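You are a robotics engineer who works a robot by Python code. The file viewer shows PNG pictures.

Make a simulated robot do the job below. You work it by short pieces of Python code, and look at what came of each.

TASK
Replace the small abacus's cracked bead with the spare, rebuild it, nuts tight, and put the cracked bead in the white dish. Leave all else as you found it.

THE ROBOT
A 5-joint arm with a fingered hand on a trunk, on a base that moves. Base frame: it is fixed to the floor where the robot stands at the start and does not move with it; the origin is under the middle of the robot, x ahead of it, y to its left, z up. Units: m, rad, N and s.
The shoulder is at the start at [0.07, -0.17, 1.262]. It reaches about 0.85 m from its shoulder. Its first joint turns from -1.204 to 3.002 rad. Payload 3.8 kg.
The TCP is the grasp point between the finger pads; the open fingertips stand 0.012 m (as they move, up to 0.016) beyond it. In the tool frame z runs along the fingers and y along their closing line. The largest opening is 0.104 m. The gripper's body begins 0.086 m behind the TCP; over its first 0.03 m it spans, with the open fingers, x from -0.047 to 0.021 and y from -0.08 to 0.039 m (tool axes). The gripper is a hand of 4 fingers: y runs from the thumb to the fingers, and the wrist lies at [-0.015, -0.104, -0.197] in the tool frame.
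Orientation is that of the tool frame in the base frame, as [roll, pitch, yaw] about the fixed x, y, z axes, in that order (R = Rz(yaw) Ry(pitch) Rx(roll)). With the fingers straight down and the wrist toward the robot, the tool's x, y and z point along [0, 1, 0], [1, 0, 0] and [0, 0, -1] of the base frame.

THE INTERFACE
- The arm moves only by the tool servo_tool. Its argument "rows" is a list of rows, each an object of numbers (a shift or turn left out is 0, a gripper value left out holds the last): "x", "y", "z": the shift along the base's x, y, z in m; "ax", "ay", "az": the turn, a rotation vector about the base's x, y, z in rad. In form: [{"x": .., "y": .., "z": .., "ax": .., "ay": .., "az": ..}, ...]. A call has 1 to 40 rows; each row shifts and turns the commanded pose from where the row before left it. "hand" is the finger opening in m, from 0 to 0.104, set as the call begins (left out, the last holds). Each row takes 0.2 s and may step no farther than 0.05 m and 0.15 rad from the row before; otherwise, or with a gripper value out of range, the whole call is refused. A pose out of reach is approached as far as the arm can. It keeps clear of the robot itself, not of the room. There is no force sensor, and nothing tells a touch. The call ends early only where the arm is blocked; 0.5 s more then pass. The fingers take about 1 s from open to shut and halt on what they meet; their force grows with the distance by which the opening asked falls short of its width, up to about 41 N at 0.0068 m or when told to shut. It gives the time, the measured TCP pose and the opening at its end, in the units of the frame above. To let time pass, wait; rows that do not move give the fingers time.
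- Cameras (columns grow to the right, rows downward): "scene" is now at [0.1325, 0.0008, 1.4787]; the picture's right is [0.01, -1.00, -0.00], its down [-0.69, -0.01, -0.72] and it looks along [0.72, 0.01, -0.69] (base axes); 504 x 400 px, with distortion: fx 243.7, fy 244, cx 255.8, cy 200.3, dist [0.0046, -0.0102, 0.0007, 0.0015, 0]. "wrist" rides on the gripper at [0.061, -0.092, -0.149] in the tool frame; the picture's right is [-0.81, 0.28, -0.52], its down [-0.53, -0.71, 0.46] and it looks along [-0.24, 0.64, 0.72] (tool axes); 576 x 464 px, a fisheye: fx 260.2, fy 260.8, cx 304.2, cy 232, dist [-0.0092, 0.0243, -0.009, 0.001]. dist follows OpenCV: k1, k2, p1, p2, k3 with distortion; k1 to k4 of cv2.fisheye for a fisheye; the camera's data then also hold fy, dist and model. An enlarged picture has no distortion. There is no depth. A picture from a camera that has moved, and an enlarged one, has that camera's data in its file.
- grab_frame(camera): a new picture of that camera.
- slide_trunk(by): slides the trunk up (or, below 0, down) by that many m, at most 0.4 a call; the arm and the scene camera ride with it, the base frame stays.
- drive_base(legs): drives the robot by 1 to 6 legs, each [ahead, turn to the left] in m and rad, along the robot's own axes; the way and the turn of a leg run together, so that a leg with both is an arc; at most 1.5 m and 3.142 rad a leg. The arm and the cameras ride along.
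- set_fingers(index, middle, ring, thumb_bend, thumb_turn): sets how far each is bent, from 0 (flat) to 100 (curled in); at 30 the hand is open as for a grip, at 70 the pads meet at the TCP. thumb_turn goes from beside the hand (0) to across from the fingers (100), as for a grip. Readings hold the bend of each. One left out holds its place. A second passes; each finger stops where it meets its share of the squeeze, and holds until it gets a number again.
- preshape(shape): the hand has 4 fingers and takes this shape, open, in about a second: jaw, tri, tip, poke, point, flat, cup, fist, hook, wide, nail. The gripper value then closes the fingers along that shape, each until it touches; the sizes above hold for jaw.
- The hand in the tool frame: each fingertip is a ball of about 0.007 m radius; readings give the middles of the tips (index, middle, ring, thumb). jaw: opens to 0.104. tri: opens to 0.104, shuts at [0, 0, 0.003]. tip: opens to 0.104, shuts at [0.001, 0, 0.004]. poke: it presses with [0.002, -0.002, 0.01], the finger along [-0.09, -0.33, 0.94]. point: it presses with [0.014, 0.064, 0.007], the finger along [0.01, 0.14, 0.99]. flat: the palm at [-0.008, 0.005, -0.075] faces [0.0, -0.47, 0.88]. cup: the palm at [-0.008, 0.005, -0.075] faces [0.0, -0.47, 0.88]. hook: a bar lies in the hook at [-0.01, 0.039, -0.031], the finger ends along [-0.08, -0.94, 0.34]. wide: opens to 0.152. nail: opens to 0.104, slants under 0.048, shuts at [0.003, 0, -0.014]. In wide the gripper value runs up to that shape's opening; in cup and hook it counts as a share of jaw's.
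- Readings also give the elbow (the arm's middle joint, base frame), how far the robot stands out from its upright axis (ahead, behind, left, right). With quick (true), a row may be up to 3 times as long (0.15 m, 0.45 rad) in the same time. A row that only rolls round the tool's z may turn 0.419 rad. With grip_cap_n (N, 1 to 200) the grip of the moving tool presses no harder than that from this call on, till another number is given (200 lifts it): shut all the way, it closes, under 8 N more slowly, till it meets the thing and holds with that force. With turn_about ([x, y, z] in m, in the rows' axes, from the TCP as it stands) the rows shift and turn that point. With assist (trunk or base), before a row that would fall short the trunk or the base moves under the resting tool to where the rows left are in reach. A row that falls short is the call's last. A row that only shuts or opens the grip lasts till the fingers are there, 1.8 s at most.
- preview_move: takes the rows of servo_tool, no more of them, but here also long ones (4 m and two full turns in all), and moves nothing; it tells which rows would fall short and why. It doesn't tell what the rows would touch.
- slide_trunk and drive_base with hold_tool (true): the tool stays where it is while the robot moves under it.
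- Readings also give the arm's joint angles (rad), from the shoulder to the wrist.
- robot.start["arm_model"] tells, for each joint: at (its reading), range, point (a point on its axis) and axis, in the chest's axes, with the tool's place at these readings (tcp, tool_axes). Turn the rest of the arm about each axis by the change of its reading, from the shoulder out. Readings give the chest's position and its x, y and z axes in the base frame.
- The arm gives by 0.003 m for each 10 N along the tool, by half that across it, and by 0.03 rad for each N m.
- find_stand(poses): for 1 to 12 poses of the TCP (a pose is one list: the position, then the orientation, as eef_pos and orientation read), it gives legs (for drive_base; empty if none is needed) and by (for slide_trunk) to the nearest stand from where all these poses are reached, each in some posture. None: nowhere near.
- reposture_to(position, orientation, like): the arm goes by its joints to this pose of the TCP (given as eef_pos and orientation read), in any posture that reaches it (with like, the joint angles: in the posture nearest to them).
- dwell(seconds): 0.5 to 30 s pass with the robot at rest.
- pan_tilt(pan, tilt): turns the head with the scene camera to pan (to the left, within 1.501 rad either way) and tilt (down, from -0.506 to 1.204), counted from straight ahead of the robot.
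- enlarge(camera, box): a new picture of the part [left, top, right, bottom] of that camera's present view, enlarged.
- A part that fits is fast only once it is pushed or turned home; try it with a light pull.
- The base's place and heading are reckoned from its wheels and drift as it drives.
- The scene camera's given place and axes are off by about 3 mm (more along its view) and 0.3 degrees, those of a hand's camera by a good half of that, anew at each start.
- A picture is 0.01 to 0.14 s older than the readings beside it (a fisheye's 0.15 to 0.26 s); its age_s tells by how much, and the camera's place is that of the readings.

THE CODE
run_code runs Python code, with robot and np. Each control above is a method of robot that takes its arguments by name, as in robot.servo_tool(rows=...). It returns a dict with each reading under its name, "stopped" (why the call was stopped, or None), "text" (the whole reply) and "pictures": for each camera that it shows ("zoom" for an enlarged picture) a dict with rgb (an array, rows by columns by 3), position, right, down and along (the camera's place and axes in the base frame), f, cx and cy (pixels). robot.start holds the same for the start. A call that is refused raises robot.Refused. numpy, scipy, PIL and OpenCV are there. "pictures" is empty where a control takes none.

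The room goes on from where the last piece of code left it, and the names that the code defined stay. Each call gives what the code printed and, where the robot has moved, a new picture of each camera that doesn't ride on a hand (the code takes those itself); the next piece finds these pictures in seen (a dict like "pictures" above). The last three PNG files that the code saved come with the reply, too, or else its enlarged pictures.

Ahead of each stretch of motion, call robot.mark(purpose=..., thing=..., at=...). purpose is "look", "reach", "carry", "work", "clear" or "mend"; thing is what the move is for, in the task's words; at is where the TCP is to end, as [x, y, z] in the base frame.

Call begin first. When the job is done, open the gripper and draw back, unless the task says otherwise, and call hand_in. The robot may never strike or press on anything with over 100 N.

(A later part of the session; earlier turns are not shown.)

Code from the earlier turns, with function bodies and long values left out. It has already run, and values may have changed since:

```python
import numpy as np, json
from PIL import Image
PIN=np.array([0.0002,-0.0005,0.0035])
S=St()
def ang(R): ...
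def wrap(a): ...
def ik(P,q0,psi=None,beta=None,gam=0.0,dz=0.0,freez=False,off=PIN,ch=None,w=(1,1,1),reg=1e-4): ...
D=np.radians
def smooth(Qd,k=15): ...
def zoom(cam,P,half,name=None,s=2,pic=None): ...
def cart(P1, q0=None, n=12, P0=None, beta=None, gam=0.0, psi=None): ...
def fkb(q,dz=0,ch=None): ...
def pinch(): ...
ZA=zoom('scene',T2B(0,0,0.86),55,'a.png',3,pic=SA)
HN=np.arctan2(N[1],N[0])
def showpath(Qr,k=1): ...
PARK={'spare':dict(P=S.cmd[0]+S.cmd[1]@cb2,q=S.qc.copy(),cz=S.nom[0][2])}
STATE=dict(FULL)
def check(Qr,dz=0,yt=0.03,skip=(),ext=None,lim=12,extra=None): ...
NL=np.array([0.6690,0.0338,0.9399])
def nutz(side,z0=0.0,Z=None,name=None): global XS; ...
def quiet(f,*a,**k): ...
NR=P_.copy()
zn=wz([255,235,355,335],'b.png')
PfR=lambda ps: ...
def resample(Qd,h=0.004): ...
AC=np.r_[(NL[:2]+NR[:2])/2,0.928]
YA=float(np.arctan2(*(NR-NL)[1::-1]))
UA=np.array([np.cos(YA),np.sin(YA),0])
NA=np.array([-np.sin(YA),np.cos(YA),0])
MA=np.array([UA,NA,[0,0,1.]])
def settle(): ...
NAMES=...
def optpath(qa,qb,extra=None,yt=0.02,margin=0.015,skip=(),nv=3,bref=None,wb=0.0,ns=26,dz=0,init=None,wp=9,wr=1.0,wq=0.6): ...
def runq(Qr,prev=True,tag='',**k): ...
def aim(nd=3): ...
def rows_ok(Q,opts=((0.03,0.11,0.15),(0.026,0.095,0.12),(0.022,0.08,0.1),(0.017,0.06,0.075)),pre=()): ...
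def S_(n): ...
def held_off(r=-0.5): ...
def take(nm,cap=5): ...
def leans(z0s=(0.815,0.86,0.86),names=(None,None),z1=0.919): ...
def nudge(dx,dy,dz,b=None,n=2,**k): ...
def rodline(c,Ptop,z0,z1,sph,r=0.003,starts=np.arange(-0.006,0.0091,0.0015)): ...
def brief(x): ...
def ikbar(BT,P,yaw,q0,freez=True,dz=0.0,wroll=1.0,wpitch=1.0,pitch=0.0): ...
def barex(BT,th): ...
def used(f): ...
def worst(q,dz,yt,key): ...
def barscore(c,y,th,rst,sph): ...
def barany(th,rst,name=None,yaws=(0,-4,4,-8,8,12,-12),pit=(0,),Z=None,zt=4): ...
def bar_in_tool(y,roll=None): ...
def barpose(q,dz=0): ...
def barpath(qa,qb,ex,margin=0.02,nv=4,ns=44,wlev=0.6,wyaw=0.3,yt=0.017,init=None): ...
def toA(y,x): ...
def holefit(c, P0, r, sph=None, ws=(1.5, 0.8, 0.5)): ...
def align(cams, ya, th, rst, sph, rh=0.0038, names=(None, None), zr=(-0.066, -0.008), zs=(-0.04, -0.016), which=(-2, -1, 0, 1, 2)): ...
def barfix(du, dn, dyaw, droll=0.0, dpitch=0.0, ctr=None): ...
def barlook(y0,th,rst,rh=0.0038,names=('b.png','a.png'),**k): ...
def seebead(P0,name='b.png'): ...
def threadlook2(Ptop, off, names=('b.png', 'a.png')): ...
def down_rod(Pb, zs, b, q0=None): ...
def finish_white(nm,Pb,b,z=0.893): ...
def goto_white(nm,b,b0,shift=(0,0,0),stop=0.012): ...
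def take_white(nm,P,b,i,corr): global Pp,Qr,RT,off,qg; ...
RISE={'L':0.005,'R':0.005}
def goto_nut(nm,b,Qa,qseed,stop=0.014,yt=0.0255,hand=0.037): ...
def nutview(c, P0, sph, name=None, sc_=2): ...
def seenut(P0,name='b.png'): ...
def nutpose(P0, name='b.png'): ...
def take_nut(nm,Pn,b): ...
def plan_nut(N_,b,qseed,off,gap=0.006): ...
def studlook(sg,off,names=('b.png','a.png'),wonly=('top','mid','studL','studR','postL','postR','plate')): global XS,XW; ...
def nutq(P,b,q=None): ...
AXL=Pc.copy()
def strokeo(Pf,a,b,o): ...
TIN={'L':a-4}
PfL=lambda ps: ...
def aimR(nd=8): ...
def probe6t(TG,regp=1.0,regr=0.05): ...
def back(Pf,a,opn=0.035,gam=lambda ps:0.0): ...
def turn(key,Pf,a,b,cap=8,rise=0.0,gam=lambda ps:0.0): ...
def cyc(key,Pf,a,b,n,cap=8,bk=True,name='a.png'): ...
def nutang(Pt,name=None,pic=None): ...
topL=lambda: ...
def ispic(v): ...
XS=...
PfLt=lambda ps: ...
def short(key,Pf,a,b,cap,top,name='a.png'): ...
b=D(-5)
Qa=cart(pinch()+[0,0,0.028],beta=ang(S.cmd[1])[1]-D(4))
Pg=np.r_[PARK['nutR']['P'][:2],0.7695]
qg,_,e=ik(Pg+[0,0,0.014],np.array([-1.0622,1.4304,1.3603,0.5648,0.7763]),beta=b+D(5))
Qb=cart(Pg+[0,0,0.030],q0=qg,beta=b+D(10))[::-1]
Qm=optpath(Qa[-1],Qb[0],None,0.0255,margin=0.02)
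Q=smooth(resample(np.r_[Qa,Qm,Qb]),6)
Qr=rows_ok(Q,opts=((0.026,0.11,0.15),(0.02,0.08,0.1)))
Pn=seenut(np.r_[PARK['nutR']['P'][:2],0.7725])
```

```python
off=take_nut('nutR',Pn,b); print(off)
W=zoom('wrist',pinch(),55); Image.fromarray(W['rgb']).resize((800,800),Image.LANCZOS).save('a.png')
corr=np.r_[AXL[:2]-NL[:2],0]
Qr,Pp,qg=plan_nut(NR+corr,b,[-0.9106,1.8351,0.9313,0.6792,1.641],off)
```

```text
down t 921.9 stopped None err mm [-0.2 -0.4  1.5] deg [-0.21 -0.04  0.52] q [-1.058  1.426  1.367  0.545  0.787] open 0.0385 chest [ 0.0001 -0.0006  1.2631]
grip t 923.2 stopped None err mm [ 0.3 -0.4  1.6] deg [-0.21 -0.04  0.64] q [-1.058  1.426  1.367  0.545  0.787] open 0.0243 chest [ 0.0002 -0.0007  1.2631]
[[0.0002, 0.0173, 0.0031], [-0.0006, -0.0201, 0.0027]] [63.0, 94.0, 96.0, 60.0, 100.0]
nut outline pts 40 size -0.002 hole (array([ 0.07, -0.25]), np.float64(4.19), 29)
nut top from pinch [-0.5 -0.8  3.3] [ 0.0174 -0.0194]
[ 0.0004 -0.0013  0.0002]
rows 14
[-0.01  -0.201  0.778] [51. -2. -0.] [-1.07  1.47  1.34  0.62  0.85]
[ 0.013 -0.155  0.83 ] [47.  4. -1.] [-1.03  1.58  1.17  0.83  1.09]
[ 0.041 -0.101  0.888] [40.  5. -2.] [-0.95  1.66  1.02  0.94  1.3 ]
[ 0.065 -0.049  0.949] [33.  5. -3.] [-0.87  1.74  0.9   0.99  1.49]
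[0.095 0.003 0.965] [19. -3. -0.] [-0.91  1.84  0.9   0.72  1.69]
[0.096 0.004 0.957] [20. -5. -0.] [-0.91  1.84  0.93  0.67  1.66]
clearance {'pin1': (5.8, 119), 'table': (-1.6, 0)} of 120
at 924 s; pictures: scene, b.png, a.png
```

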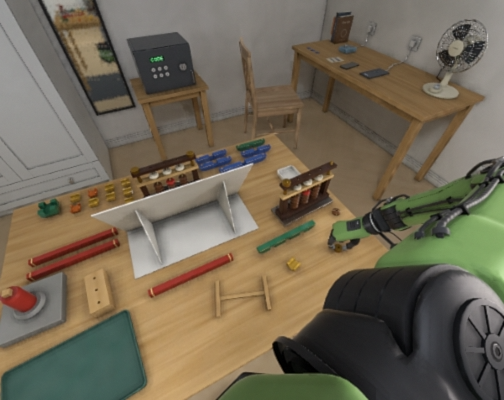

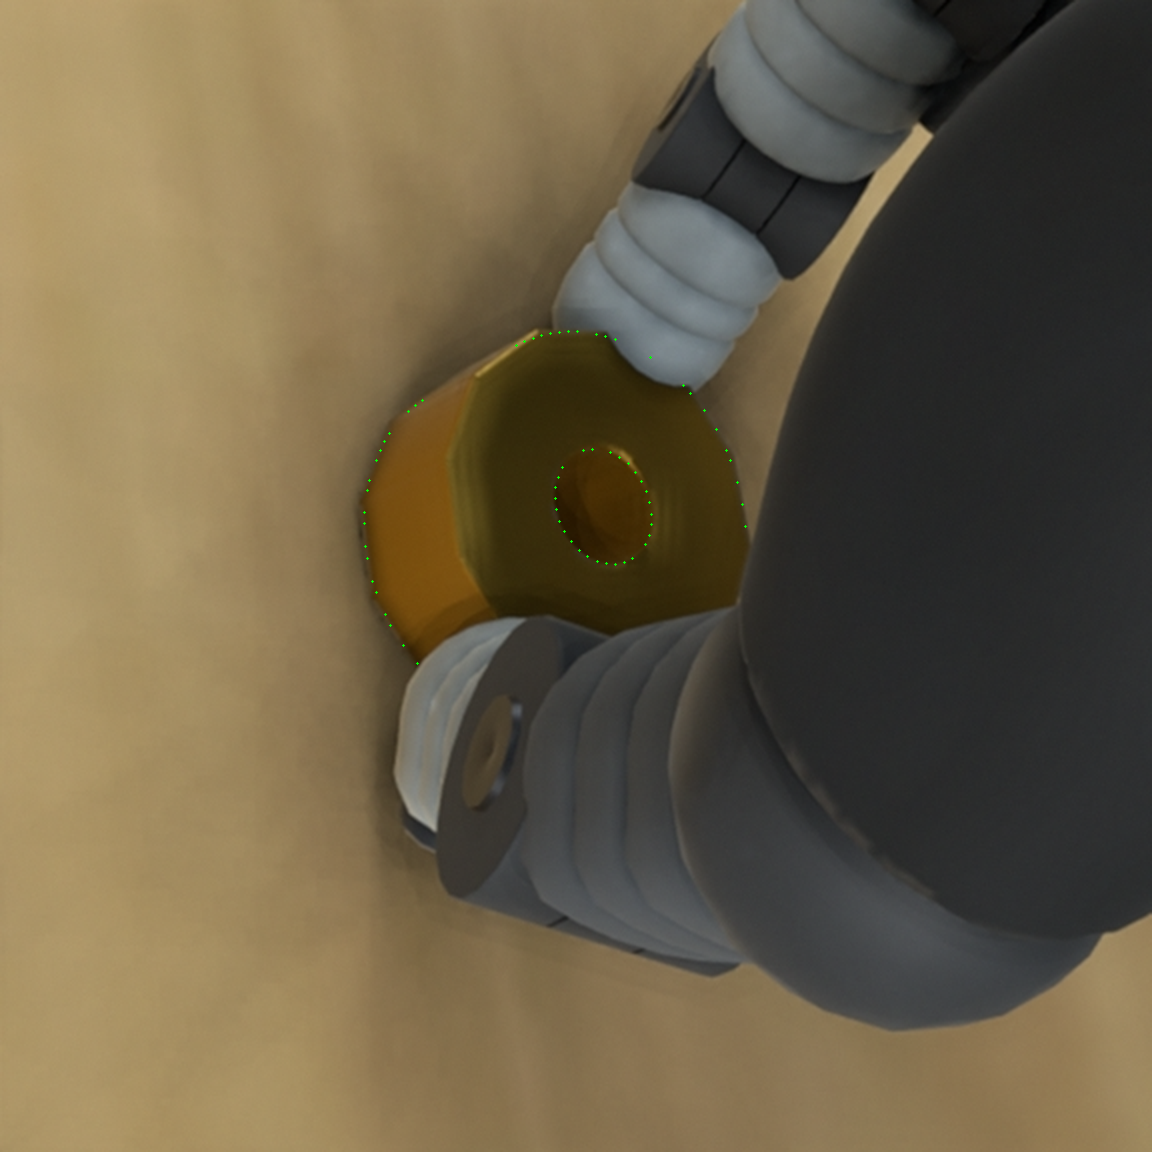

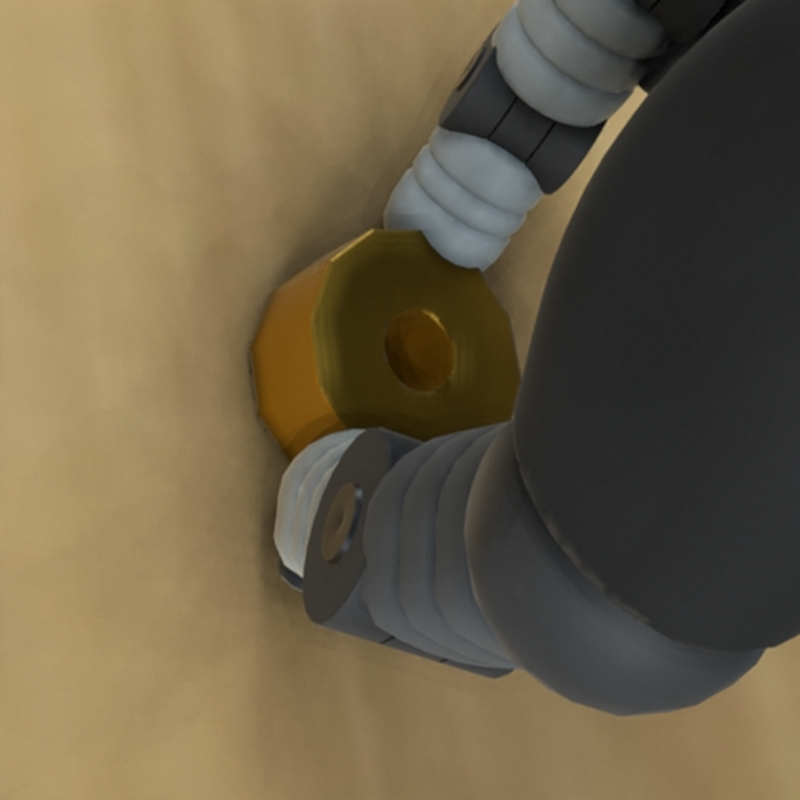

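```python
robot.mark(purpose='carry',thing=NAMES['nutR'],at=[float(NR[0]),float(NR[1]),0.9445])
runq(Qr,tag='over right stud'); settle(); print(S.tips[[0,3]])
Pm,xw,xs,cw,cs=studlook(+1,off)
```

```text
over right stud t 927.0 stopped None err mm [ 0.7 -0.7 -0.9] deg [-0.04  0.11  0.21] q [-0.915  1.834  0.932  0.67   1.653] open 0.0232 chest [0.0008 0.0006 1.2637]
[[ 0.0012  0.0174  0.0034]
 [ 0.0004 -0.0194  0.0035]]
abacus by wrist [-0.4  1.7  1.4] -0.38 213 0.23 | scene [ 2.9 -3.9 -1.3] -0.61 255 0.25
nut outline pts 42 size 0.006 hole (array([ 0.05, -0.04]), np.float64(4.18), 31)
nut outline pts 59 size -0.004 hole (array([ 0.4 , -0.03]), np.float64(4.08), 32)
nut top from stud foot (u,n,z) [-1.09 -0.76 30.23] miss 0.03 | lateral [-0.8  -0.06] [[0.95, -0.32], [0.61, -0.79]] | expected z 31.0
at 928 s; pictures: scene, b.png, a.png
```

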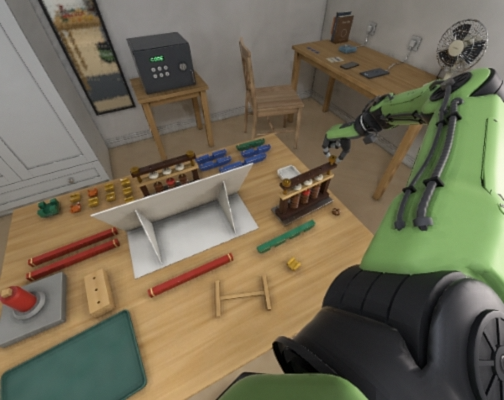

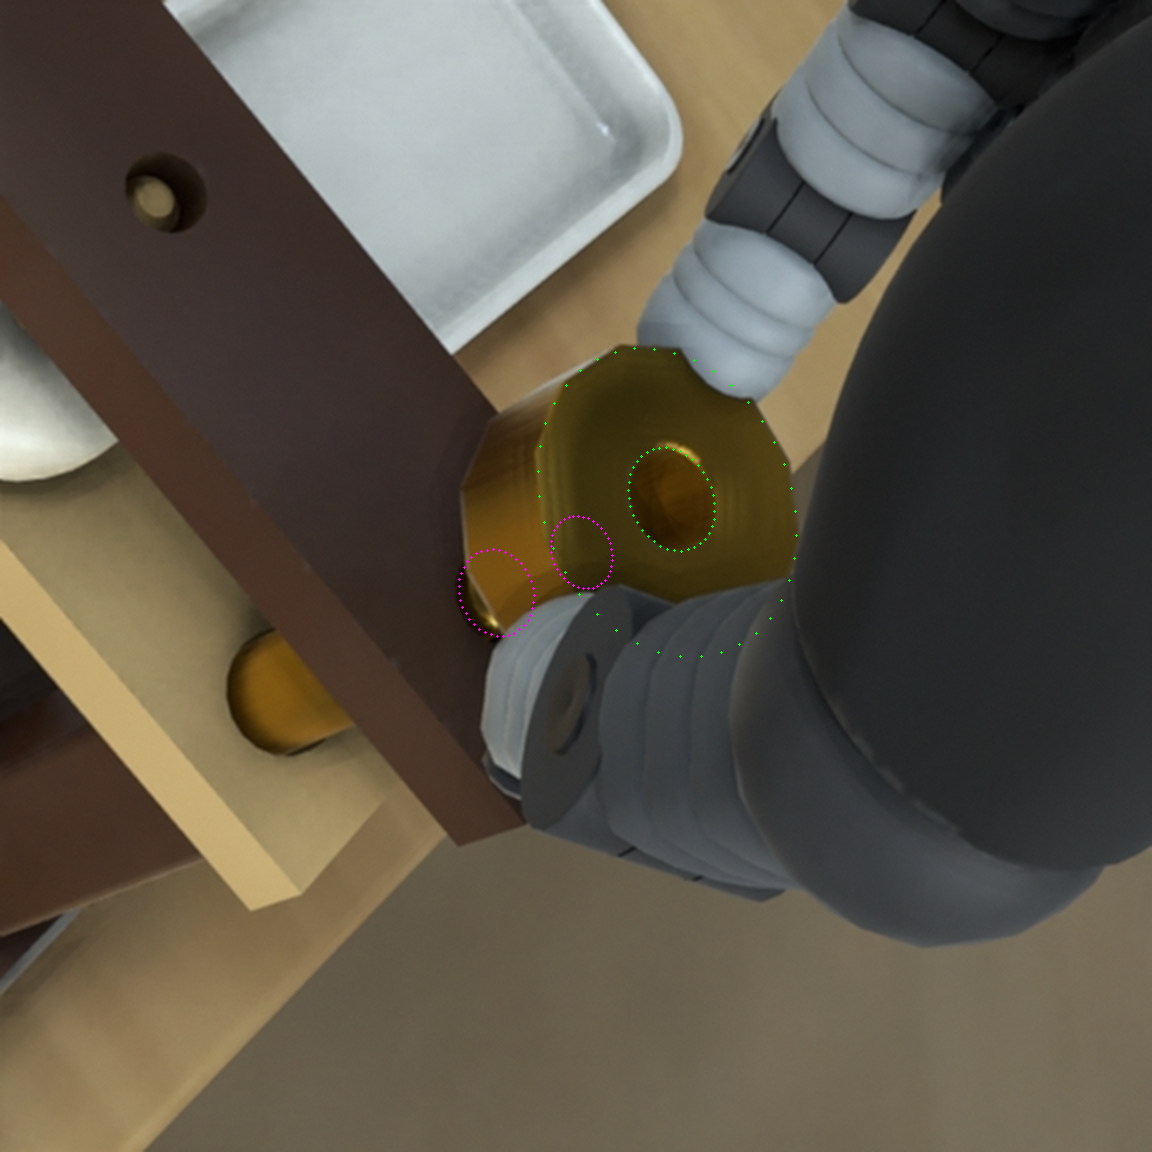

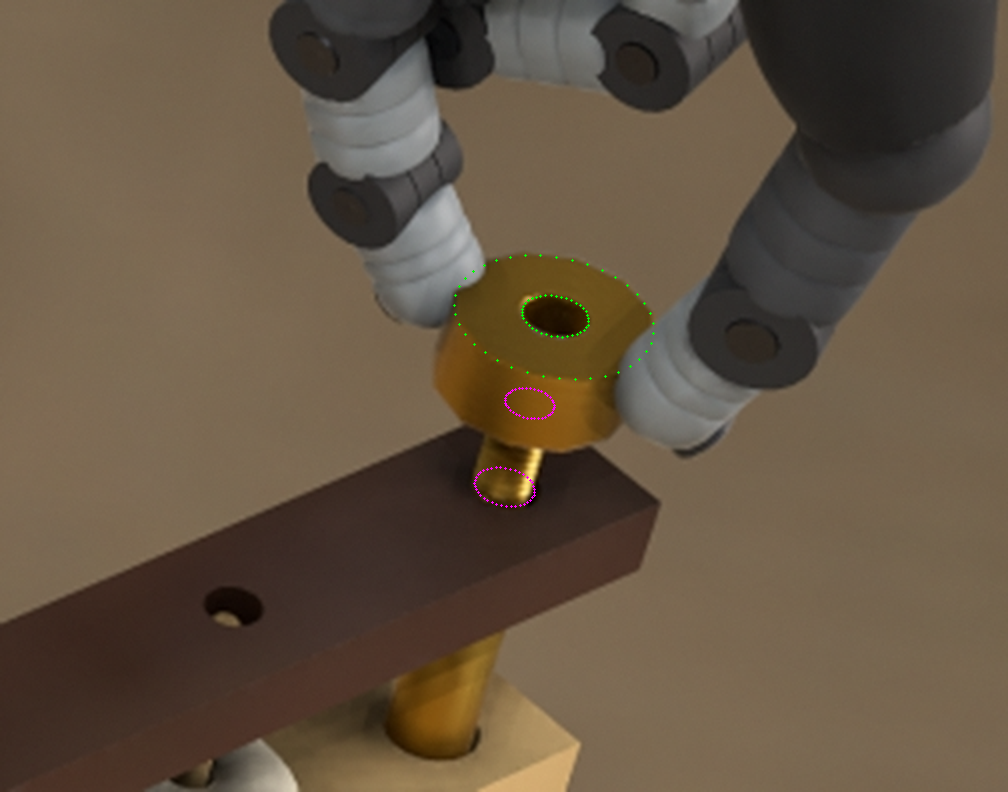

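```python
P0=S.cmd[0]+S.cmd[1]@off
P1=P0+0.0012*UA+0.00085*NA-[0,0,0.0025]; P2=P1-[0,0,0.0045]
q1=nutq(P1,b); q2=nutq(P2,b,q1); qm=nutq((P1+P2)/2,b,q1)
runq([q1,qm,q2],tag='onto tip'); settle(); print(S.tips[[0,3]])
Pm,xw,xs,cw,cs=studlook(+1,off)
```

```text
onto tip t 928.5 stopped None err mm [-0.7 -1.4  0. ] deg [-0.11  0.1   0.43] q [-0.922  1.833  0.953  0.618  1.691] open 0.0232 chest [0.0008 0.0004 1.2637]
[[ 0.0012  0.0174  0.0034]
 [ 0.0001 -0.0194  0.0033]]
abacus by wrist [0.2 1.9 0.9] -0.8 195 0.23 | scene [ 2.6 -4.  -1.2] -0.61 255 0.26
nut outline pts 37 size 0.006 hole (array([ 0.14, -0.16]), np.float64(4.19), 32)
nut outline pts 57 size 0.007 hole (array([0.47, 0.02]), np.float64(4.12), 32)
nut top from stud foot (u,n,z) [-0.4   0.44 24.22] miss 0.14 | lateral [-0.56 -0.54] [[0.93, -0.37], [0.61, -0.79]] | expected z 24.5
at 929 s; pictures: scene, b.png, a.png
```

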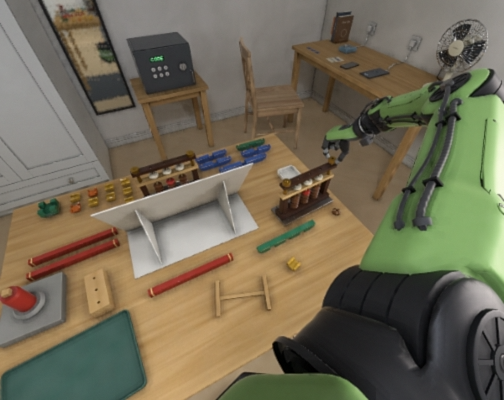

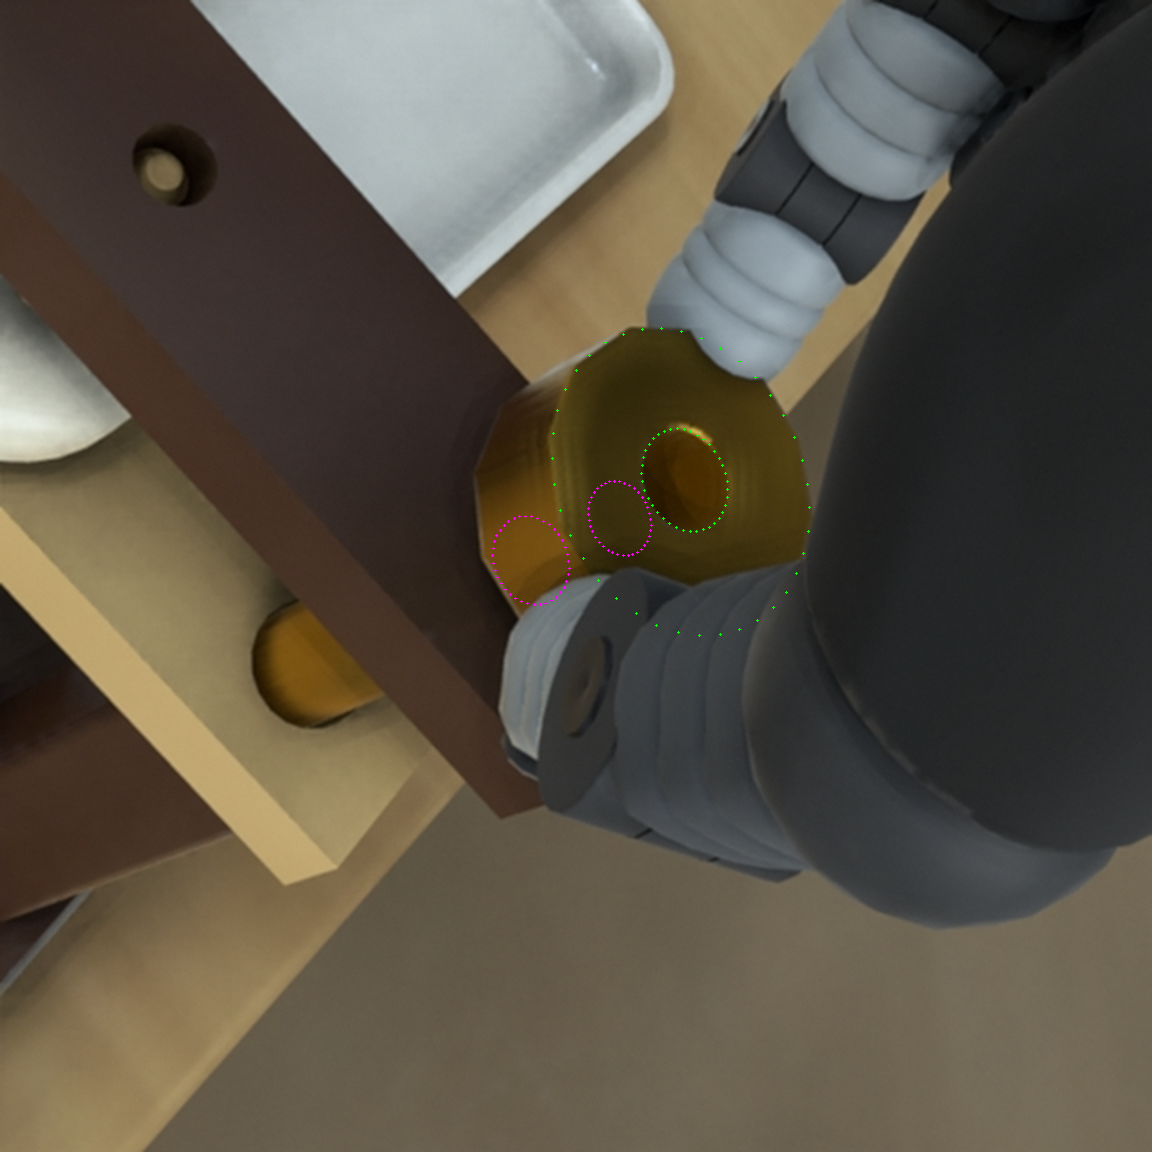

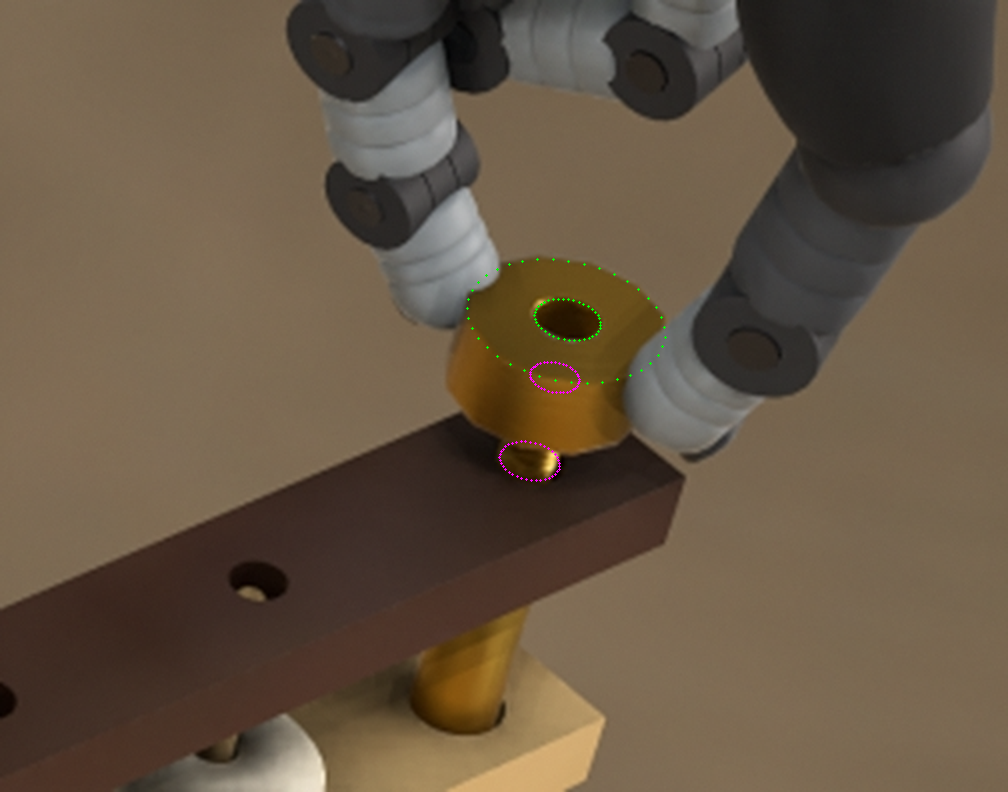

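```python
P0=S.cmd[0]+S.cmd[1]@off
P2=P0+0.0003*UA-0.0003*NA-[0,0,0.0080]; qs=[];q=S.qc
for t in (0.25,0.5,0.75,1.0): q=nutq(P0+(P2-P0)*t,b,q); qs.append(q)
runq(qs,tag='to thread'); settle(); print(S.tips[[0,3]])
Pm,xw,xs,cw,cs=studlook(+1,off); print(nutz('R',0.005))
```

```text
to thread t 930.1 stopped None err mm [ 0.2 -1.2  0.6] deg [-0.04 -0.02  0.36] q [-0.93   1.831  0.979  0.557  1.731] open 0.022 chest [-0.0005 -0.0009  1.2632]
[[ 0.0011  0.0174  0.0038]
 [ 0.0001 -0.0194  0.0033]]
abacus by wrist [0.5 1.2 0.4] -0.59 175 0.25 | scene [ 2.9 -3.8 -1.4] -0.61 249 0.25
nut outline pts 40 size 0.006 hole (array([ 0.18, -0.02]), np.float64(4.16), 32)
nut outline pts 55 size 0.009 hole (array([0.39, 0.06]), np.float64(4.11), 32)
nut top from stud foot (u,n,z) [-0.31  0.28 17.24] miss 0.05 | lateral [-0.41 -0.4 ] [[0.91, -0.42], [0.61, -0.79]] | expected z 17.0
(np.float64(0.005042554630636977), array([0., 0., 0.]))
at 931 s; pictures: scene, b.png, a.png
```

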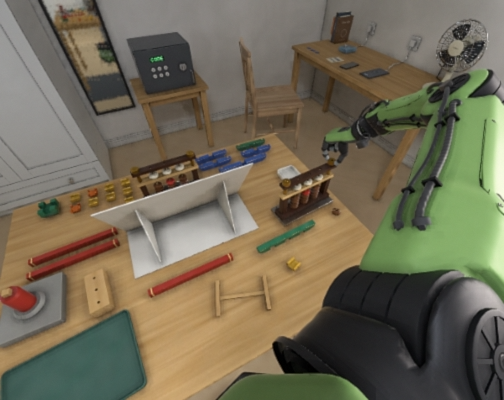

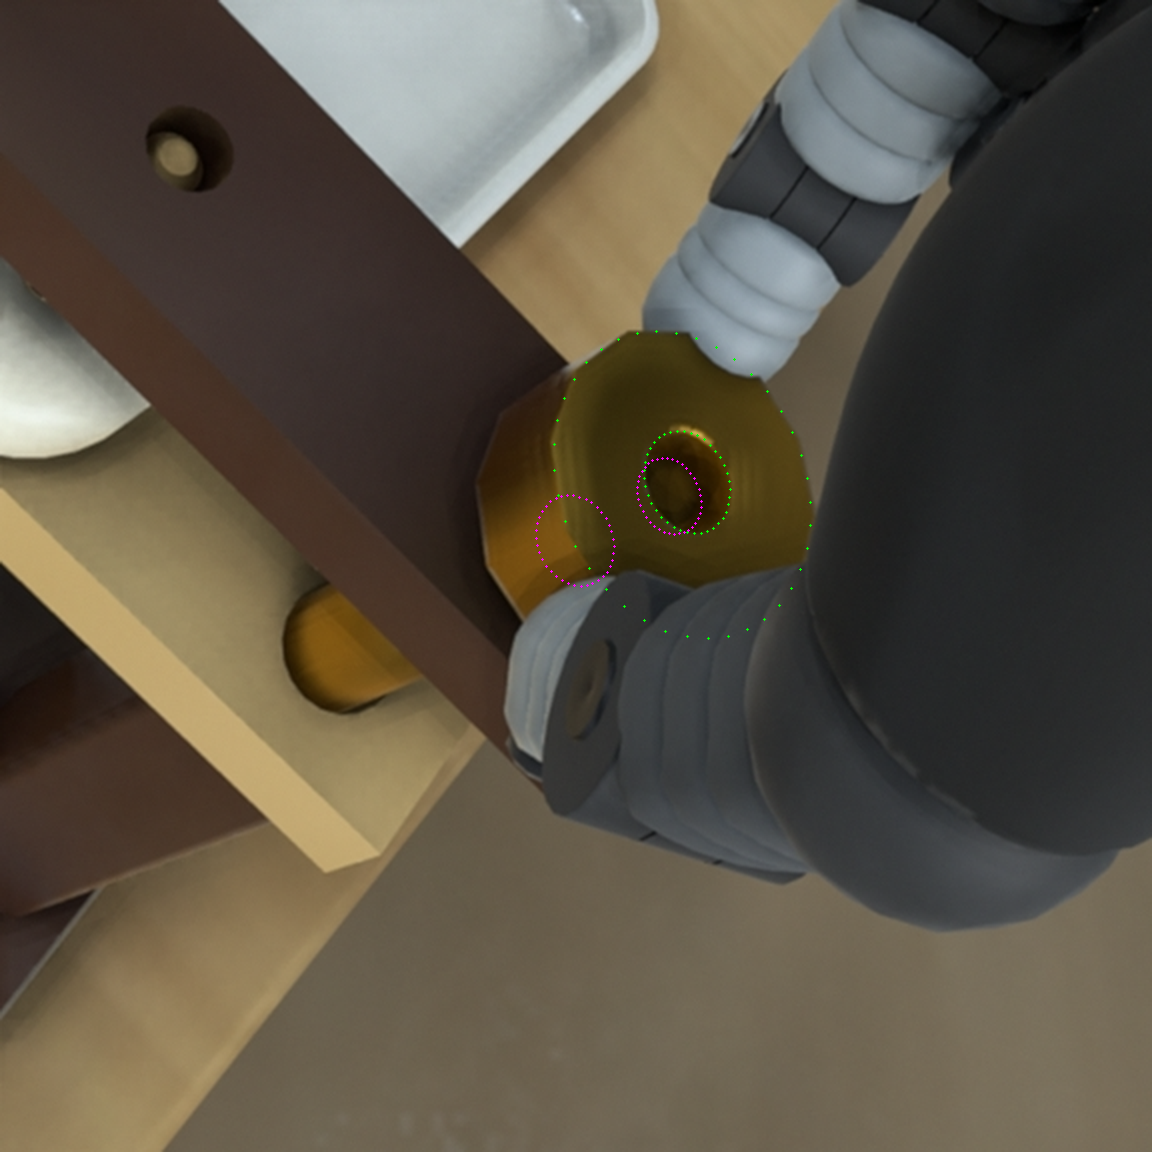

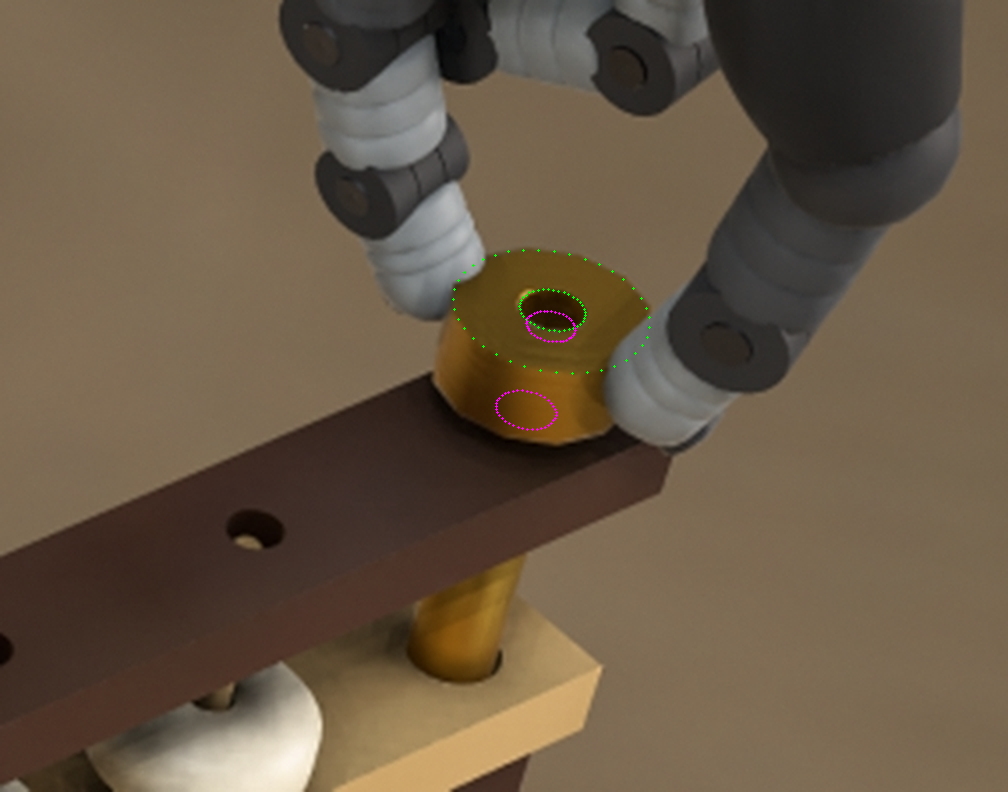

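```python
offp=S.tips[[0,3]].mean(0); print(offp,PIN,off)
AXR=S.cmd[0]+S.cmd[1]@offp; print('AXR',AXR,(AXR-NR)*1000, 'by off',(S.cmd[0]+S.cmd[1]@off-NR)*1000)
a=np.degrees(wrap(ang(S.cmd[1])[0]-HN)); print(a)
Pf1=lambda ps: AXR+(0.0002*UA-0.0002*NA-[0,0,0.0008])*(a-ps)/(a+31)
Q=strokeo(Pf1,a,-31,offp); Qr=rows_ok(Q,opts=((0.035,0.10,0.18),(0.03,0.08,0.12))); showpath(Qr,2); check(Q[::2],yt=0.018,lim=10)
robot.mark(purpose='work',thing=NAMES['nutR'],at=AXR.tolist())
runq(Qr,tag='first stroke',grip_cap_n=8); settle(); print(S.tips[[0,3]]); TIN['R']=a+31; STATE['nutR']=1
print(nutz('R',0.005,name='a.png'))
```

```text
[ 0.0006 -0.001   0.0036] [ 0.0002 -0.0005  0.0035] [ 0.0004 -0.0013  0.0002]
AXR [ 0.7878 -0.1098  0.942 ] [ 2.0885 -0.568   2.304 ] by off [ 1.7721 -0.7516  5.6886]
13.417194810905828
rows 11
[0.097 0.005 0.942] [11. -4. -0.] [-0.94  1.83  0.98  0.55  1.79]
[0.098 0.005 0.942] [ 1.  2. -0.] [-0.94  1.83  0.97  0.53  1.98]
[0.098 0.005 0.942] [-8.  8. -0.] [-0.94  1.82  0.97  0.51  2.15]
[0.098 0.004 0.941] [-17.  14.  -0.] [-0.91  1.78  0.98  0.48  2.31]
[0.098 0.004 0.941] [-25.  21.  -0.] [-0.86  1.73  1.    0.45  2.43]
[0.098 0.004 0.941] [-31.  27.   0.] [-0.81  1.67  1.02  0.43  2.5 ]
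[0.098 0.004 0.941] [-31.  27.   0.] [-0.81  1.67  1.02  0.43  2.5 ]
clearance {'top': (5.6, 7), 'pin1': (3.4, 7)} of 8
first stroke t 933.1 stopped None err mm [1.1 0.6 0.2] deg [-0.22 -0.17  0.25] q [-0.81   1.669  1.018  0.431  2.494] open 0.0211 chest [-0.0008 -0.0005  1.2637]
[[-0.0007  0.0161  0.0042]
 [-0.0001 -0.0177  0.0024]]
(np.float64(0.004828514203153144), array([0.16, 0.  , 0.  ]))
at 934 s; pictures: scene, a.png
```

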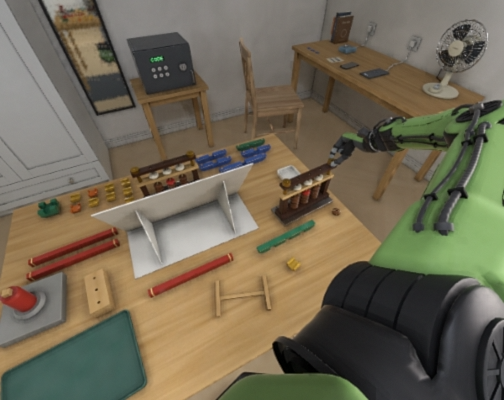

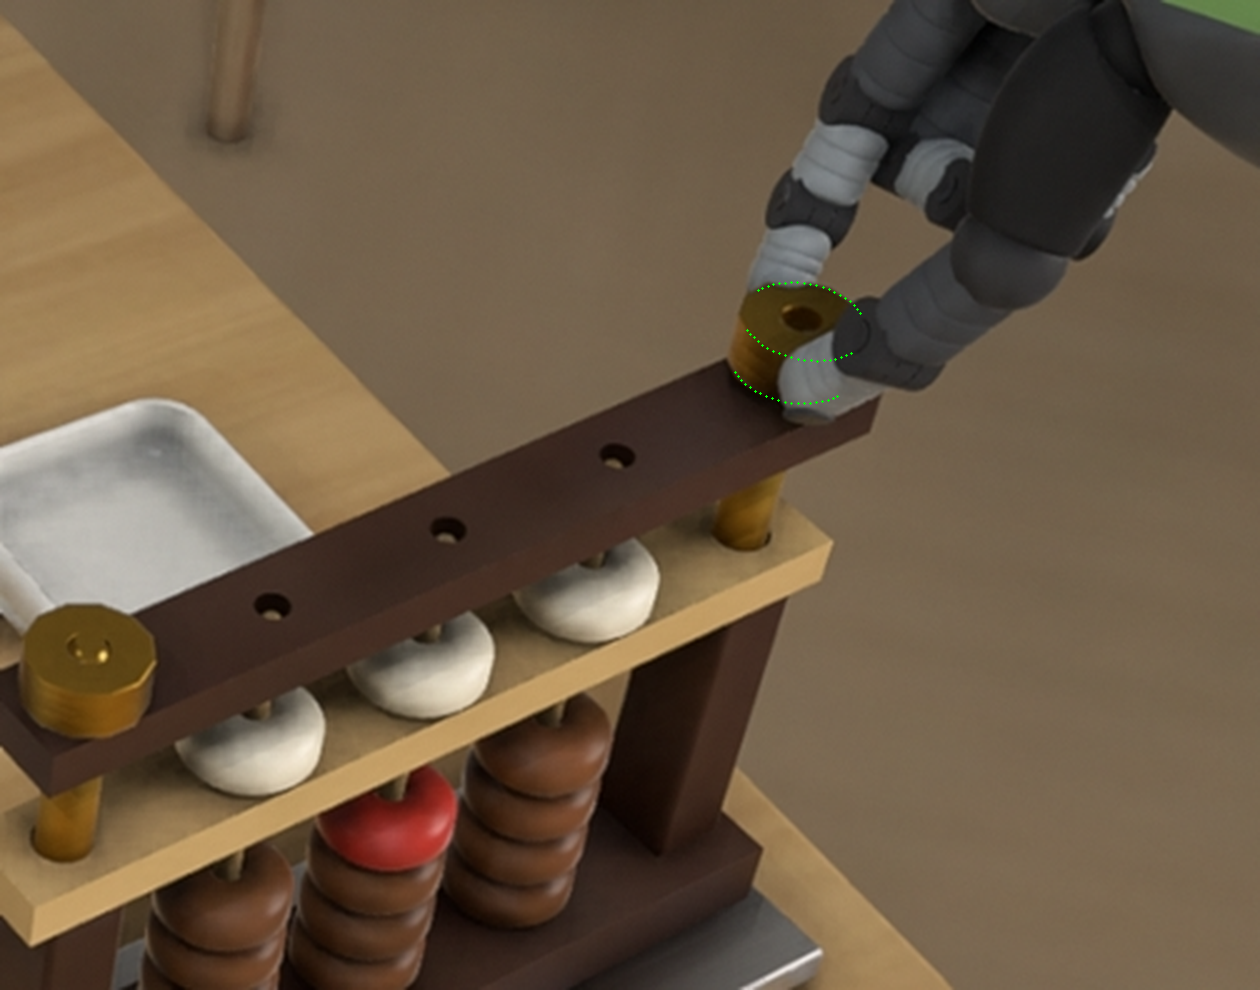

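```python
print([ (PfR(ps)-NR).round(4) for ps in (-31,10,53)]); 
RISE['R']=0.0048; AXR2=AXR+0.0002*UA-0.0002*NA; print(AXR2-NR)
PfR=lambda ps: np.r_[AXR2[:2],NR[2]+RISE['R']-0.0031]
quiet(back,PfR,53); settle(); topR=lambda: np.r_[AXR2[:2],NR[2]+RISE['R']]
print(nutz('R',RISE['R'],name='b.png'),nutang(topR(),'c.png')[:3])
```

```text
[array([0.    , 0.    , 0.0022]), array([0.    , 0.    , 0.0022]), array([0.    , 0.    , 0.0022])]
[ 0.0021 -0.0008  0.0023]
(np.float64(0.004846106297077568), array([-0.08,  0.08,  0.17])) (np.float64(0.8), np.float64(7.28), array([-0.4 , -0.61,  0.1 ]))
at 939 s; pictures: scene, b.png, c.png
```

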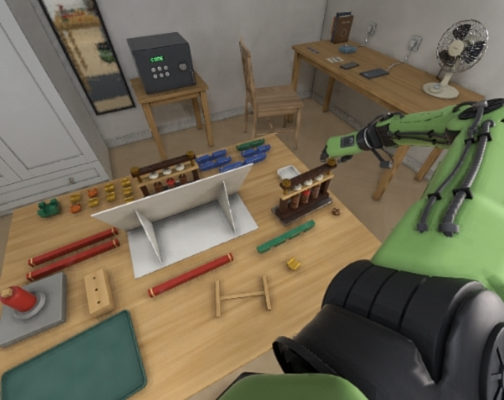

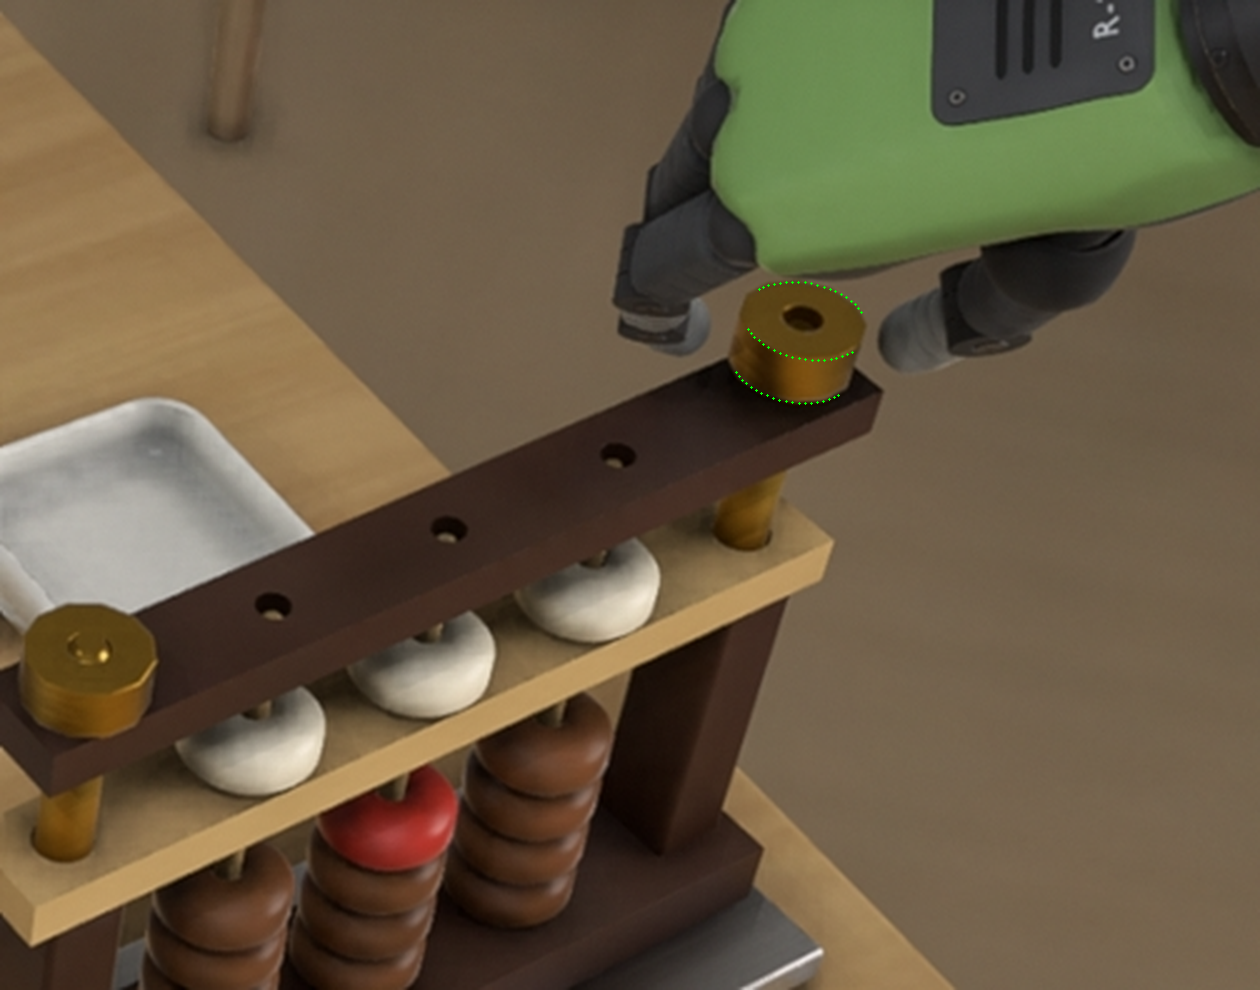

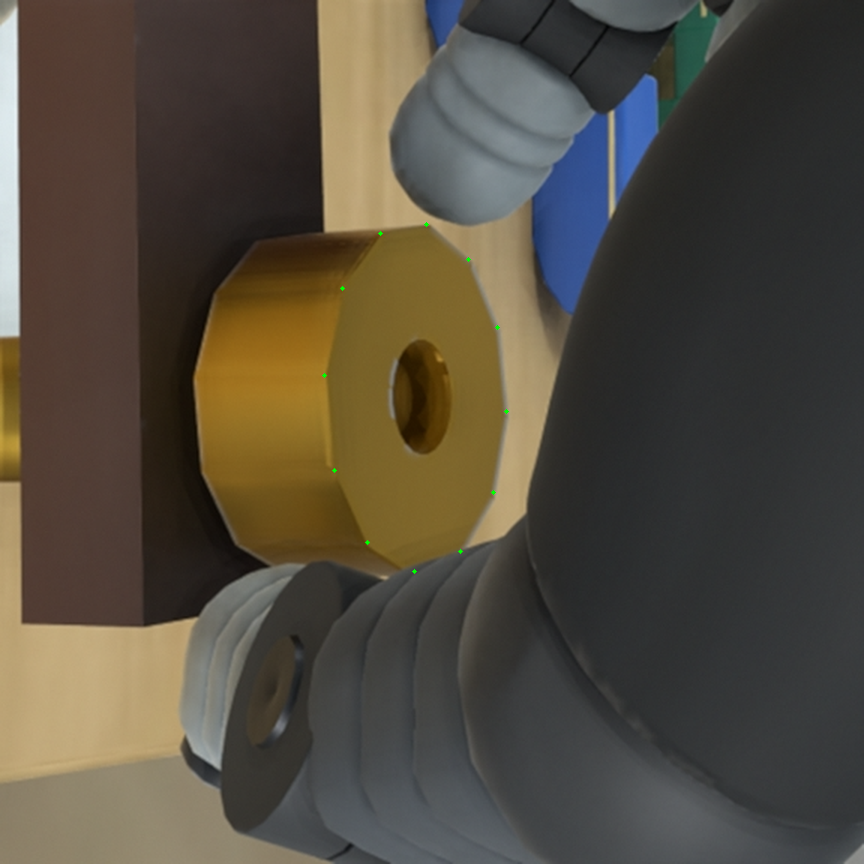

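```python
def cycR(n,cap=8,a=53,b=-31,name='a.png',angle=False):
    for k in range(n):
        quiet(turn,'R',PfR,a,b,cap=cap,rise=-0.00029); RISE['R']=max(RISE['R']-0.00029,-0.0001); TIN['R']+=a-b
        ep=((S.p-S.cmd[0])*1000).round(1); tp=(S.tips[[0,3]]*1000).round(1).tolist()
        if np.linalg.norm(ep)>3: print('hand off its aim',ep,tp); return
        quiet(back,PfR,a)
        z,g=nutz('R',RISE['R'],name=name if k==n-1 else None); print(k,'rise meas',round(z*1000,2),g,'assumed',round(RISE['R']*1000,2),'ab',(MA@(XS[:3]-AC)*1000).round(1),np.degrees(XS[3]-YA).round(2),'err',ep,tp)
        if angle: print('   angle',nutang(topR(),'b.png')[:3])
cycR(4)
```

```text
0 rise meas 4.47 [-0.08  0.16  0.  ] assumed 4.51 ab [ 2.3 -4.4 -0.9] -0.56 err [-0.5  0.1 -0.8] [[1.2, 18.0, 4.7], [-0.1, -17.8, 2.6]]
1 rise meas 4.22 [-0.08  0.16  0.17] assumed 4.22 ab [ 2.1 -4.4 -0.8] -0.55 err [0.4 0.8 0.2] [[0.8, 16.6, 3.5], [0.0, -18.2, 3.3]]
2 rise meas 3.98 [-0.08  0.16  0.17] assumed 3.93 ab [ 2.3 -4.3 -1.1] -0.54 err [1.  0.5 0.4] [[-0.7, 16.6, 2.7], [0.0, -18.5, 1.9]]
3 rise meas 3.76 [0. 0. 0.] assumed 3.64 ab [ 2.2 -4.4 -0.9] -0.54 err [ 1.5 -0.   0.2] [[-0.3, 16.8, 3.9], [0.0, -19.3, 2.8]]
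at 975 s; pictures: scene, a.png
```

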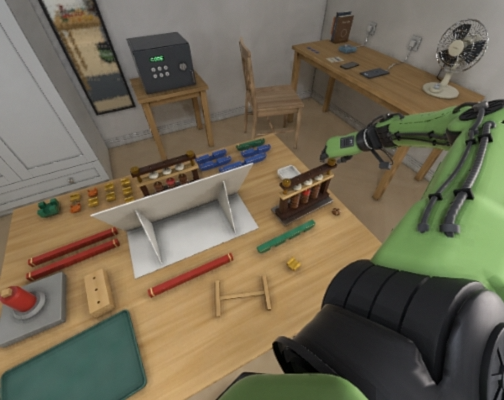

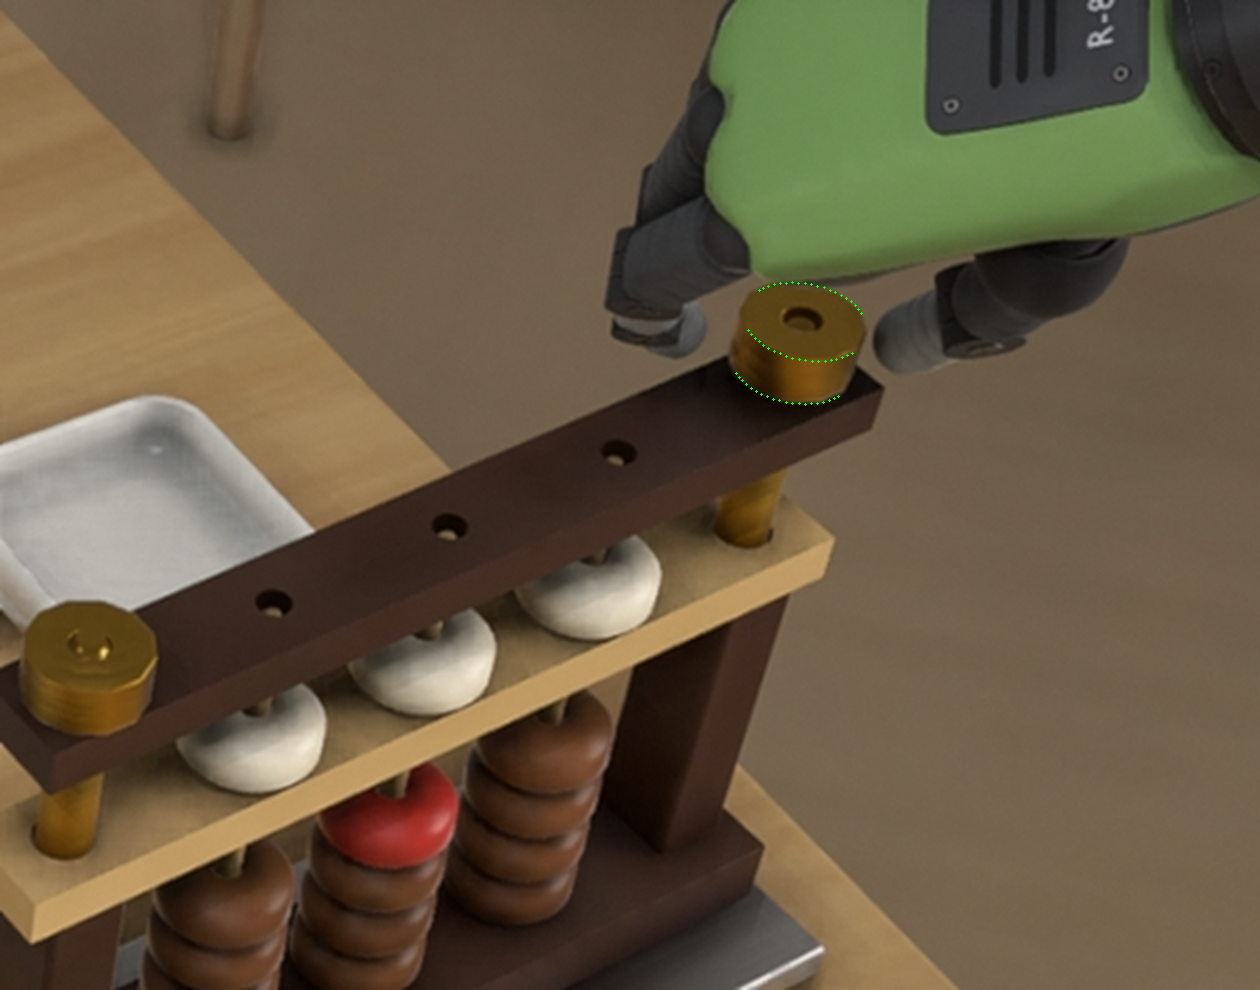

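```python
print(TIN); cycR(11); print(TIN)
```

```text
{'L': np.float64(1586.260880393626), 'R': np.float64(380.4171948109058)}
hand off its aim [1.3 3.  0.6] [[1.5, 15.8, 4.0], [0.6, -18.3, 3.1]]
{'L': np.float64(1586.260880393626), 'R': np.float64(464.4171948109058)}
at 979 s; pictures: scene
```

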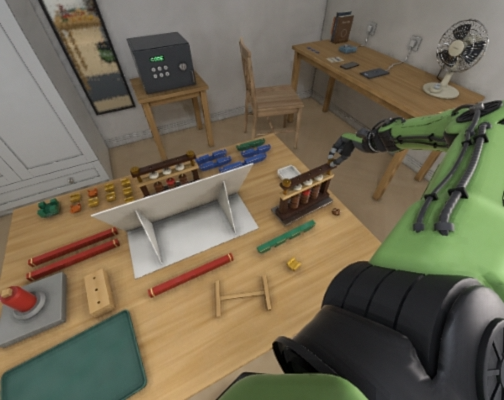

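```python
print(S.r['text']); print(S.cmd[0],aim(2)[0])
print(nutz('R',RISE['R'],name='a.png'),(MA@(XS[:3]-AC)*1000).round(1),np.degrees(XS[3]-YA).round(2)); print(nutang(topR(),'b.png')[:3])
```

```text
time: 979.4
eef_pos: [0.7898, -0.1088, 0.9436]
orientation: [3.139, -0.474, 1.715]
opening: 0.0206
shape: tip
bend: [62.0, 100.0, 100.0, 61.0, 100.0]
fingertips: [[0.0015, 0.0158, 0.004], [-0.008, -0.0026, -0.0595], [-0.0248, -0.0031, -0.065], [0.0006, -0.0183, 0.0031]]
joint angles: [-0.806, 1.667, 0.0, 1.025, 0.0, 0.424, 2.496]
elbow: [0.461, -0.2423, 1.2663]
joints allow a turn about the tool's z of: [0.0, 0.0]
trunk travel left (down, up): [-0.716, 0.224]
robot x, y, heading: [-0.0001, 0.0027, 0.866]
stands out: [0.461, 0.272, 0.309, 0.753]
chest position: [-0.0001, -0.0003, 1.2634]
chest axes: [[0.6503, 0.7596, -0.0005], [-0.7596, 0.6503, 0.0003], [0.0005, 0.0002, 1.0]]
head pan, tilt: [-0.721, 0.85]
[ 0.7885 -0.1118  0.943 ] [ 0.7884 -0.1109  0.9429]
(np.float64(0.003551683058285632), array([ 0.16, -0.16,  0.  ])) [ 2.1 -4.5 -0.8] -0.53
(np.float64(13.2), np.float64(5.84), array([-0.02, -2.03,  0.13]))
at 979 s; pictures: scene, a.png, b.png
```

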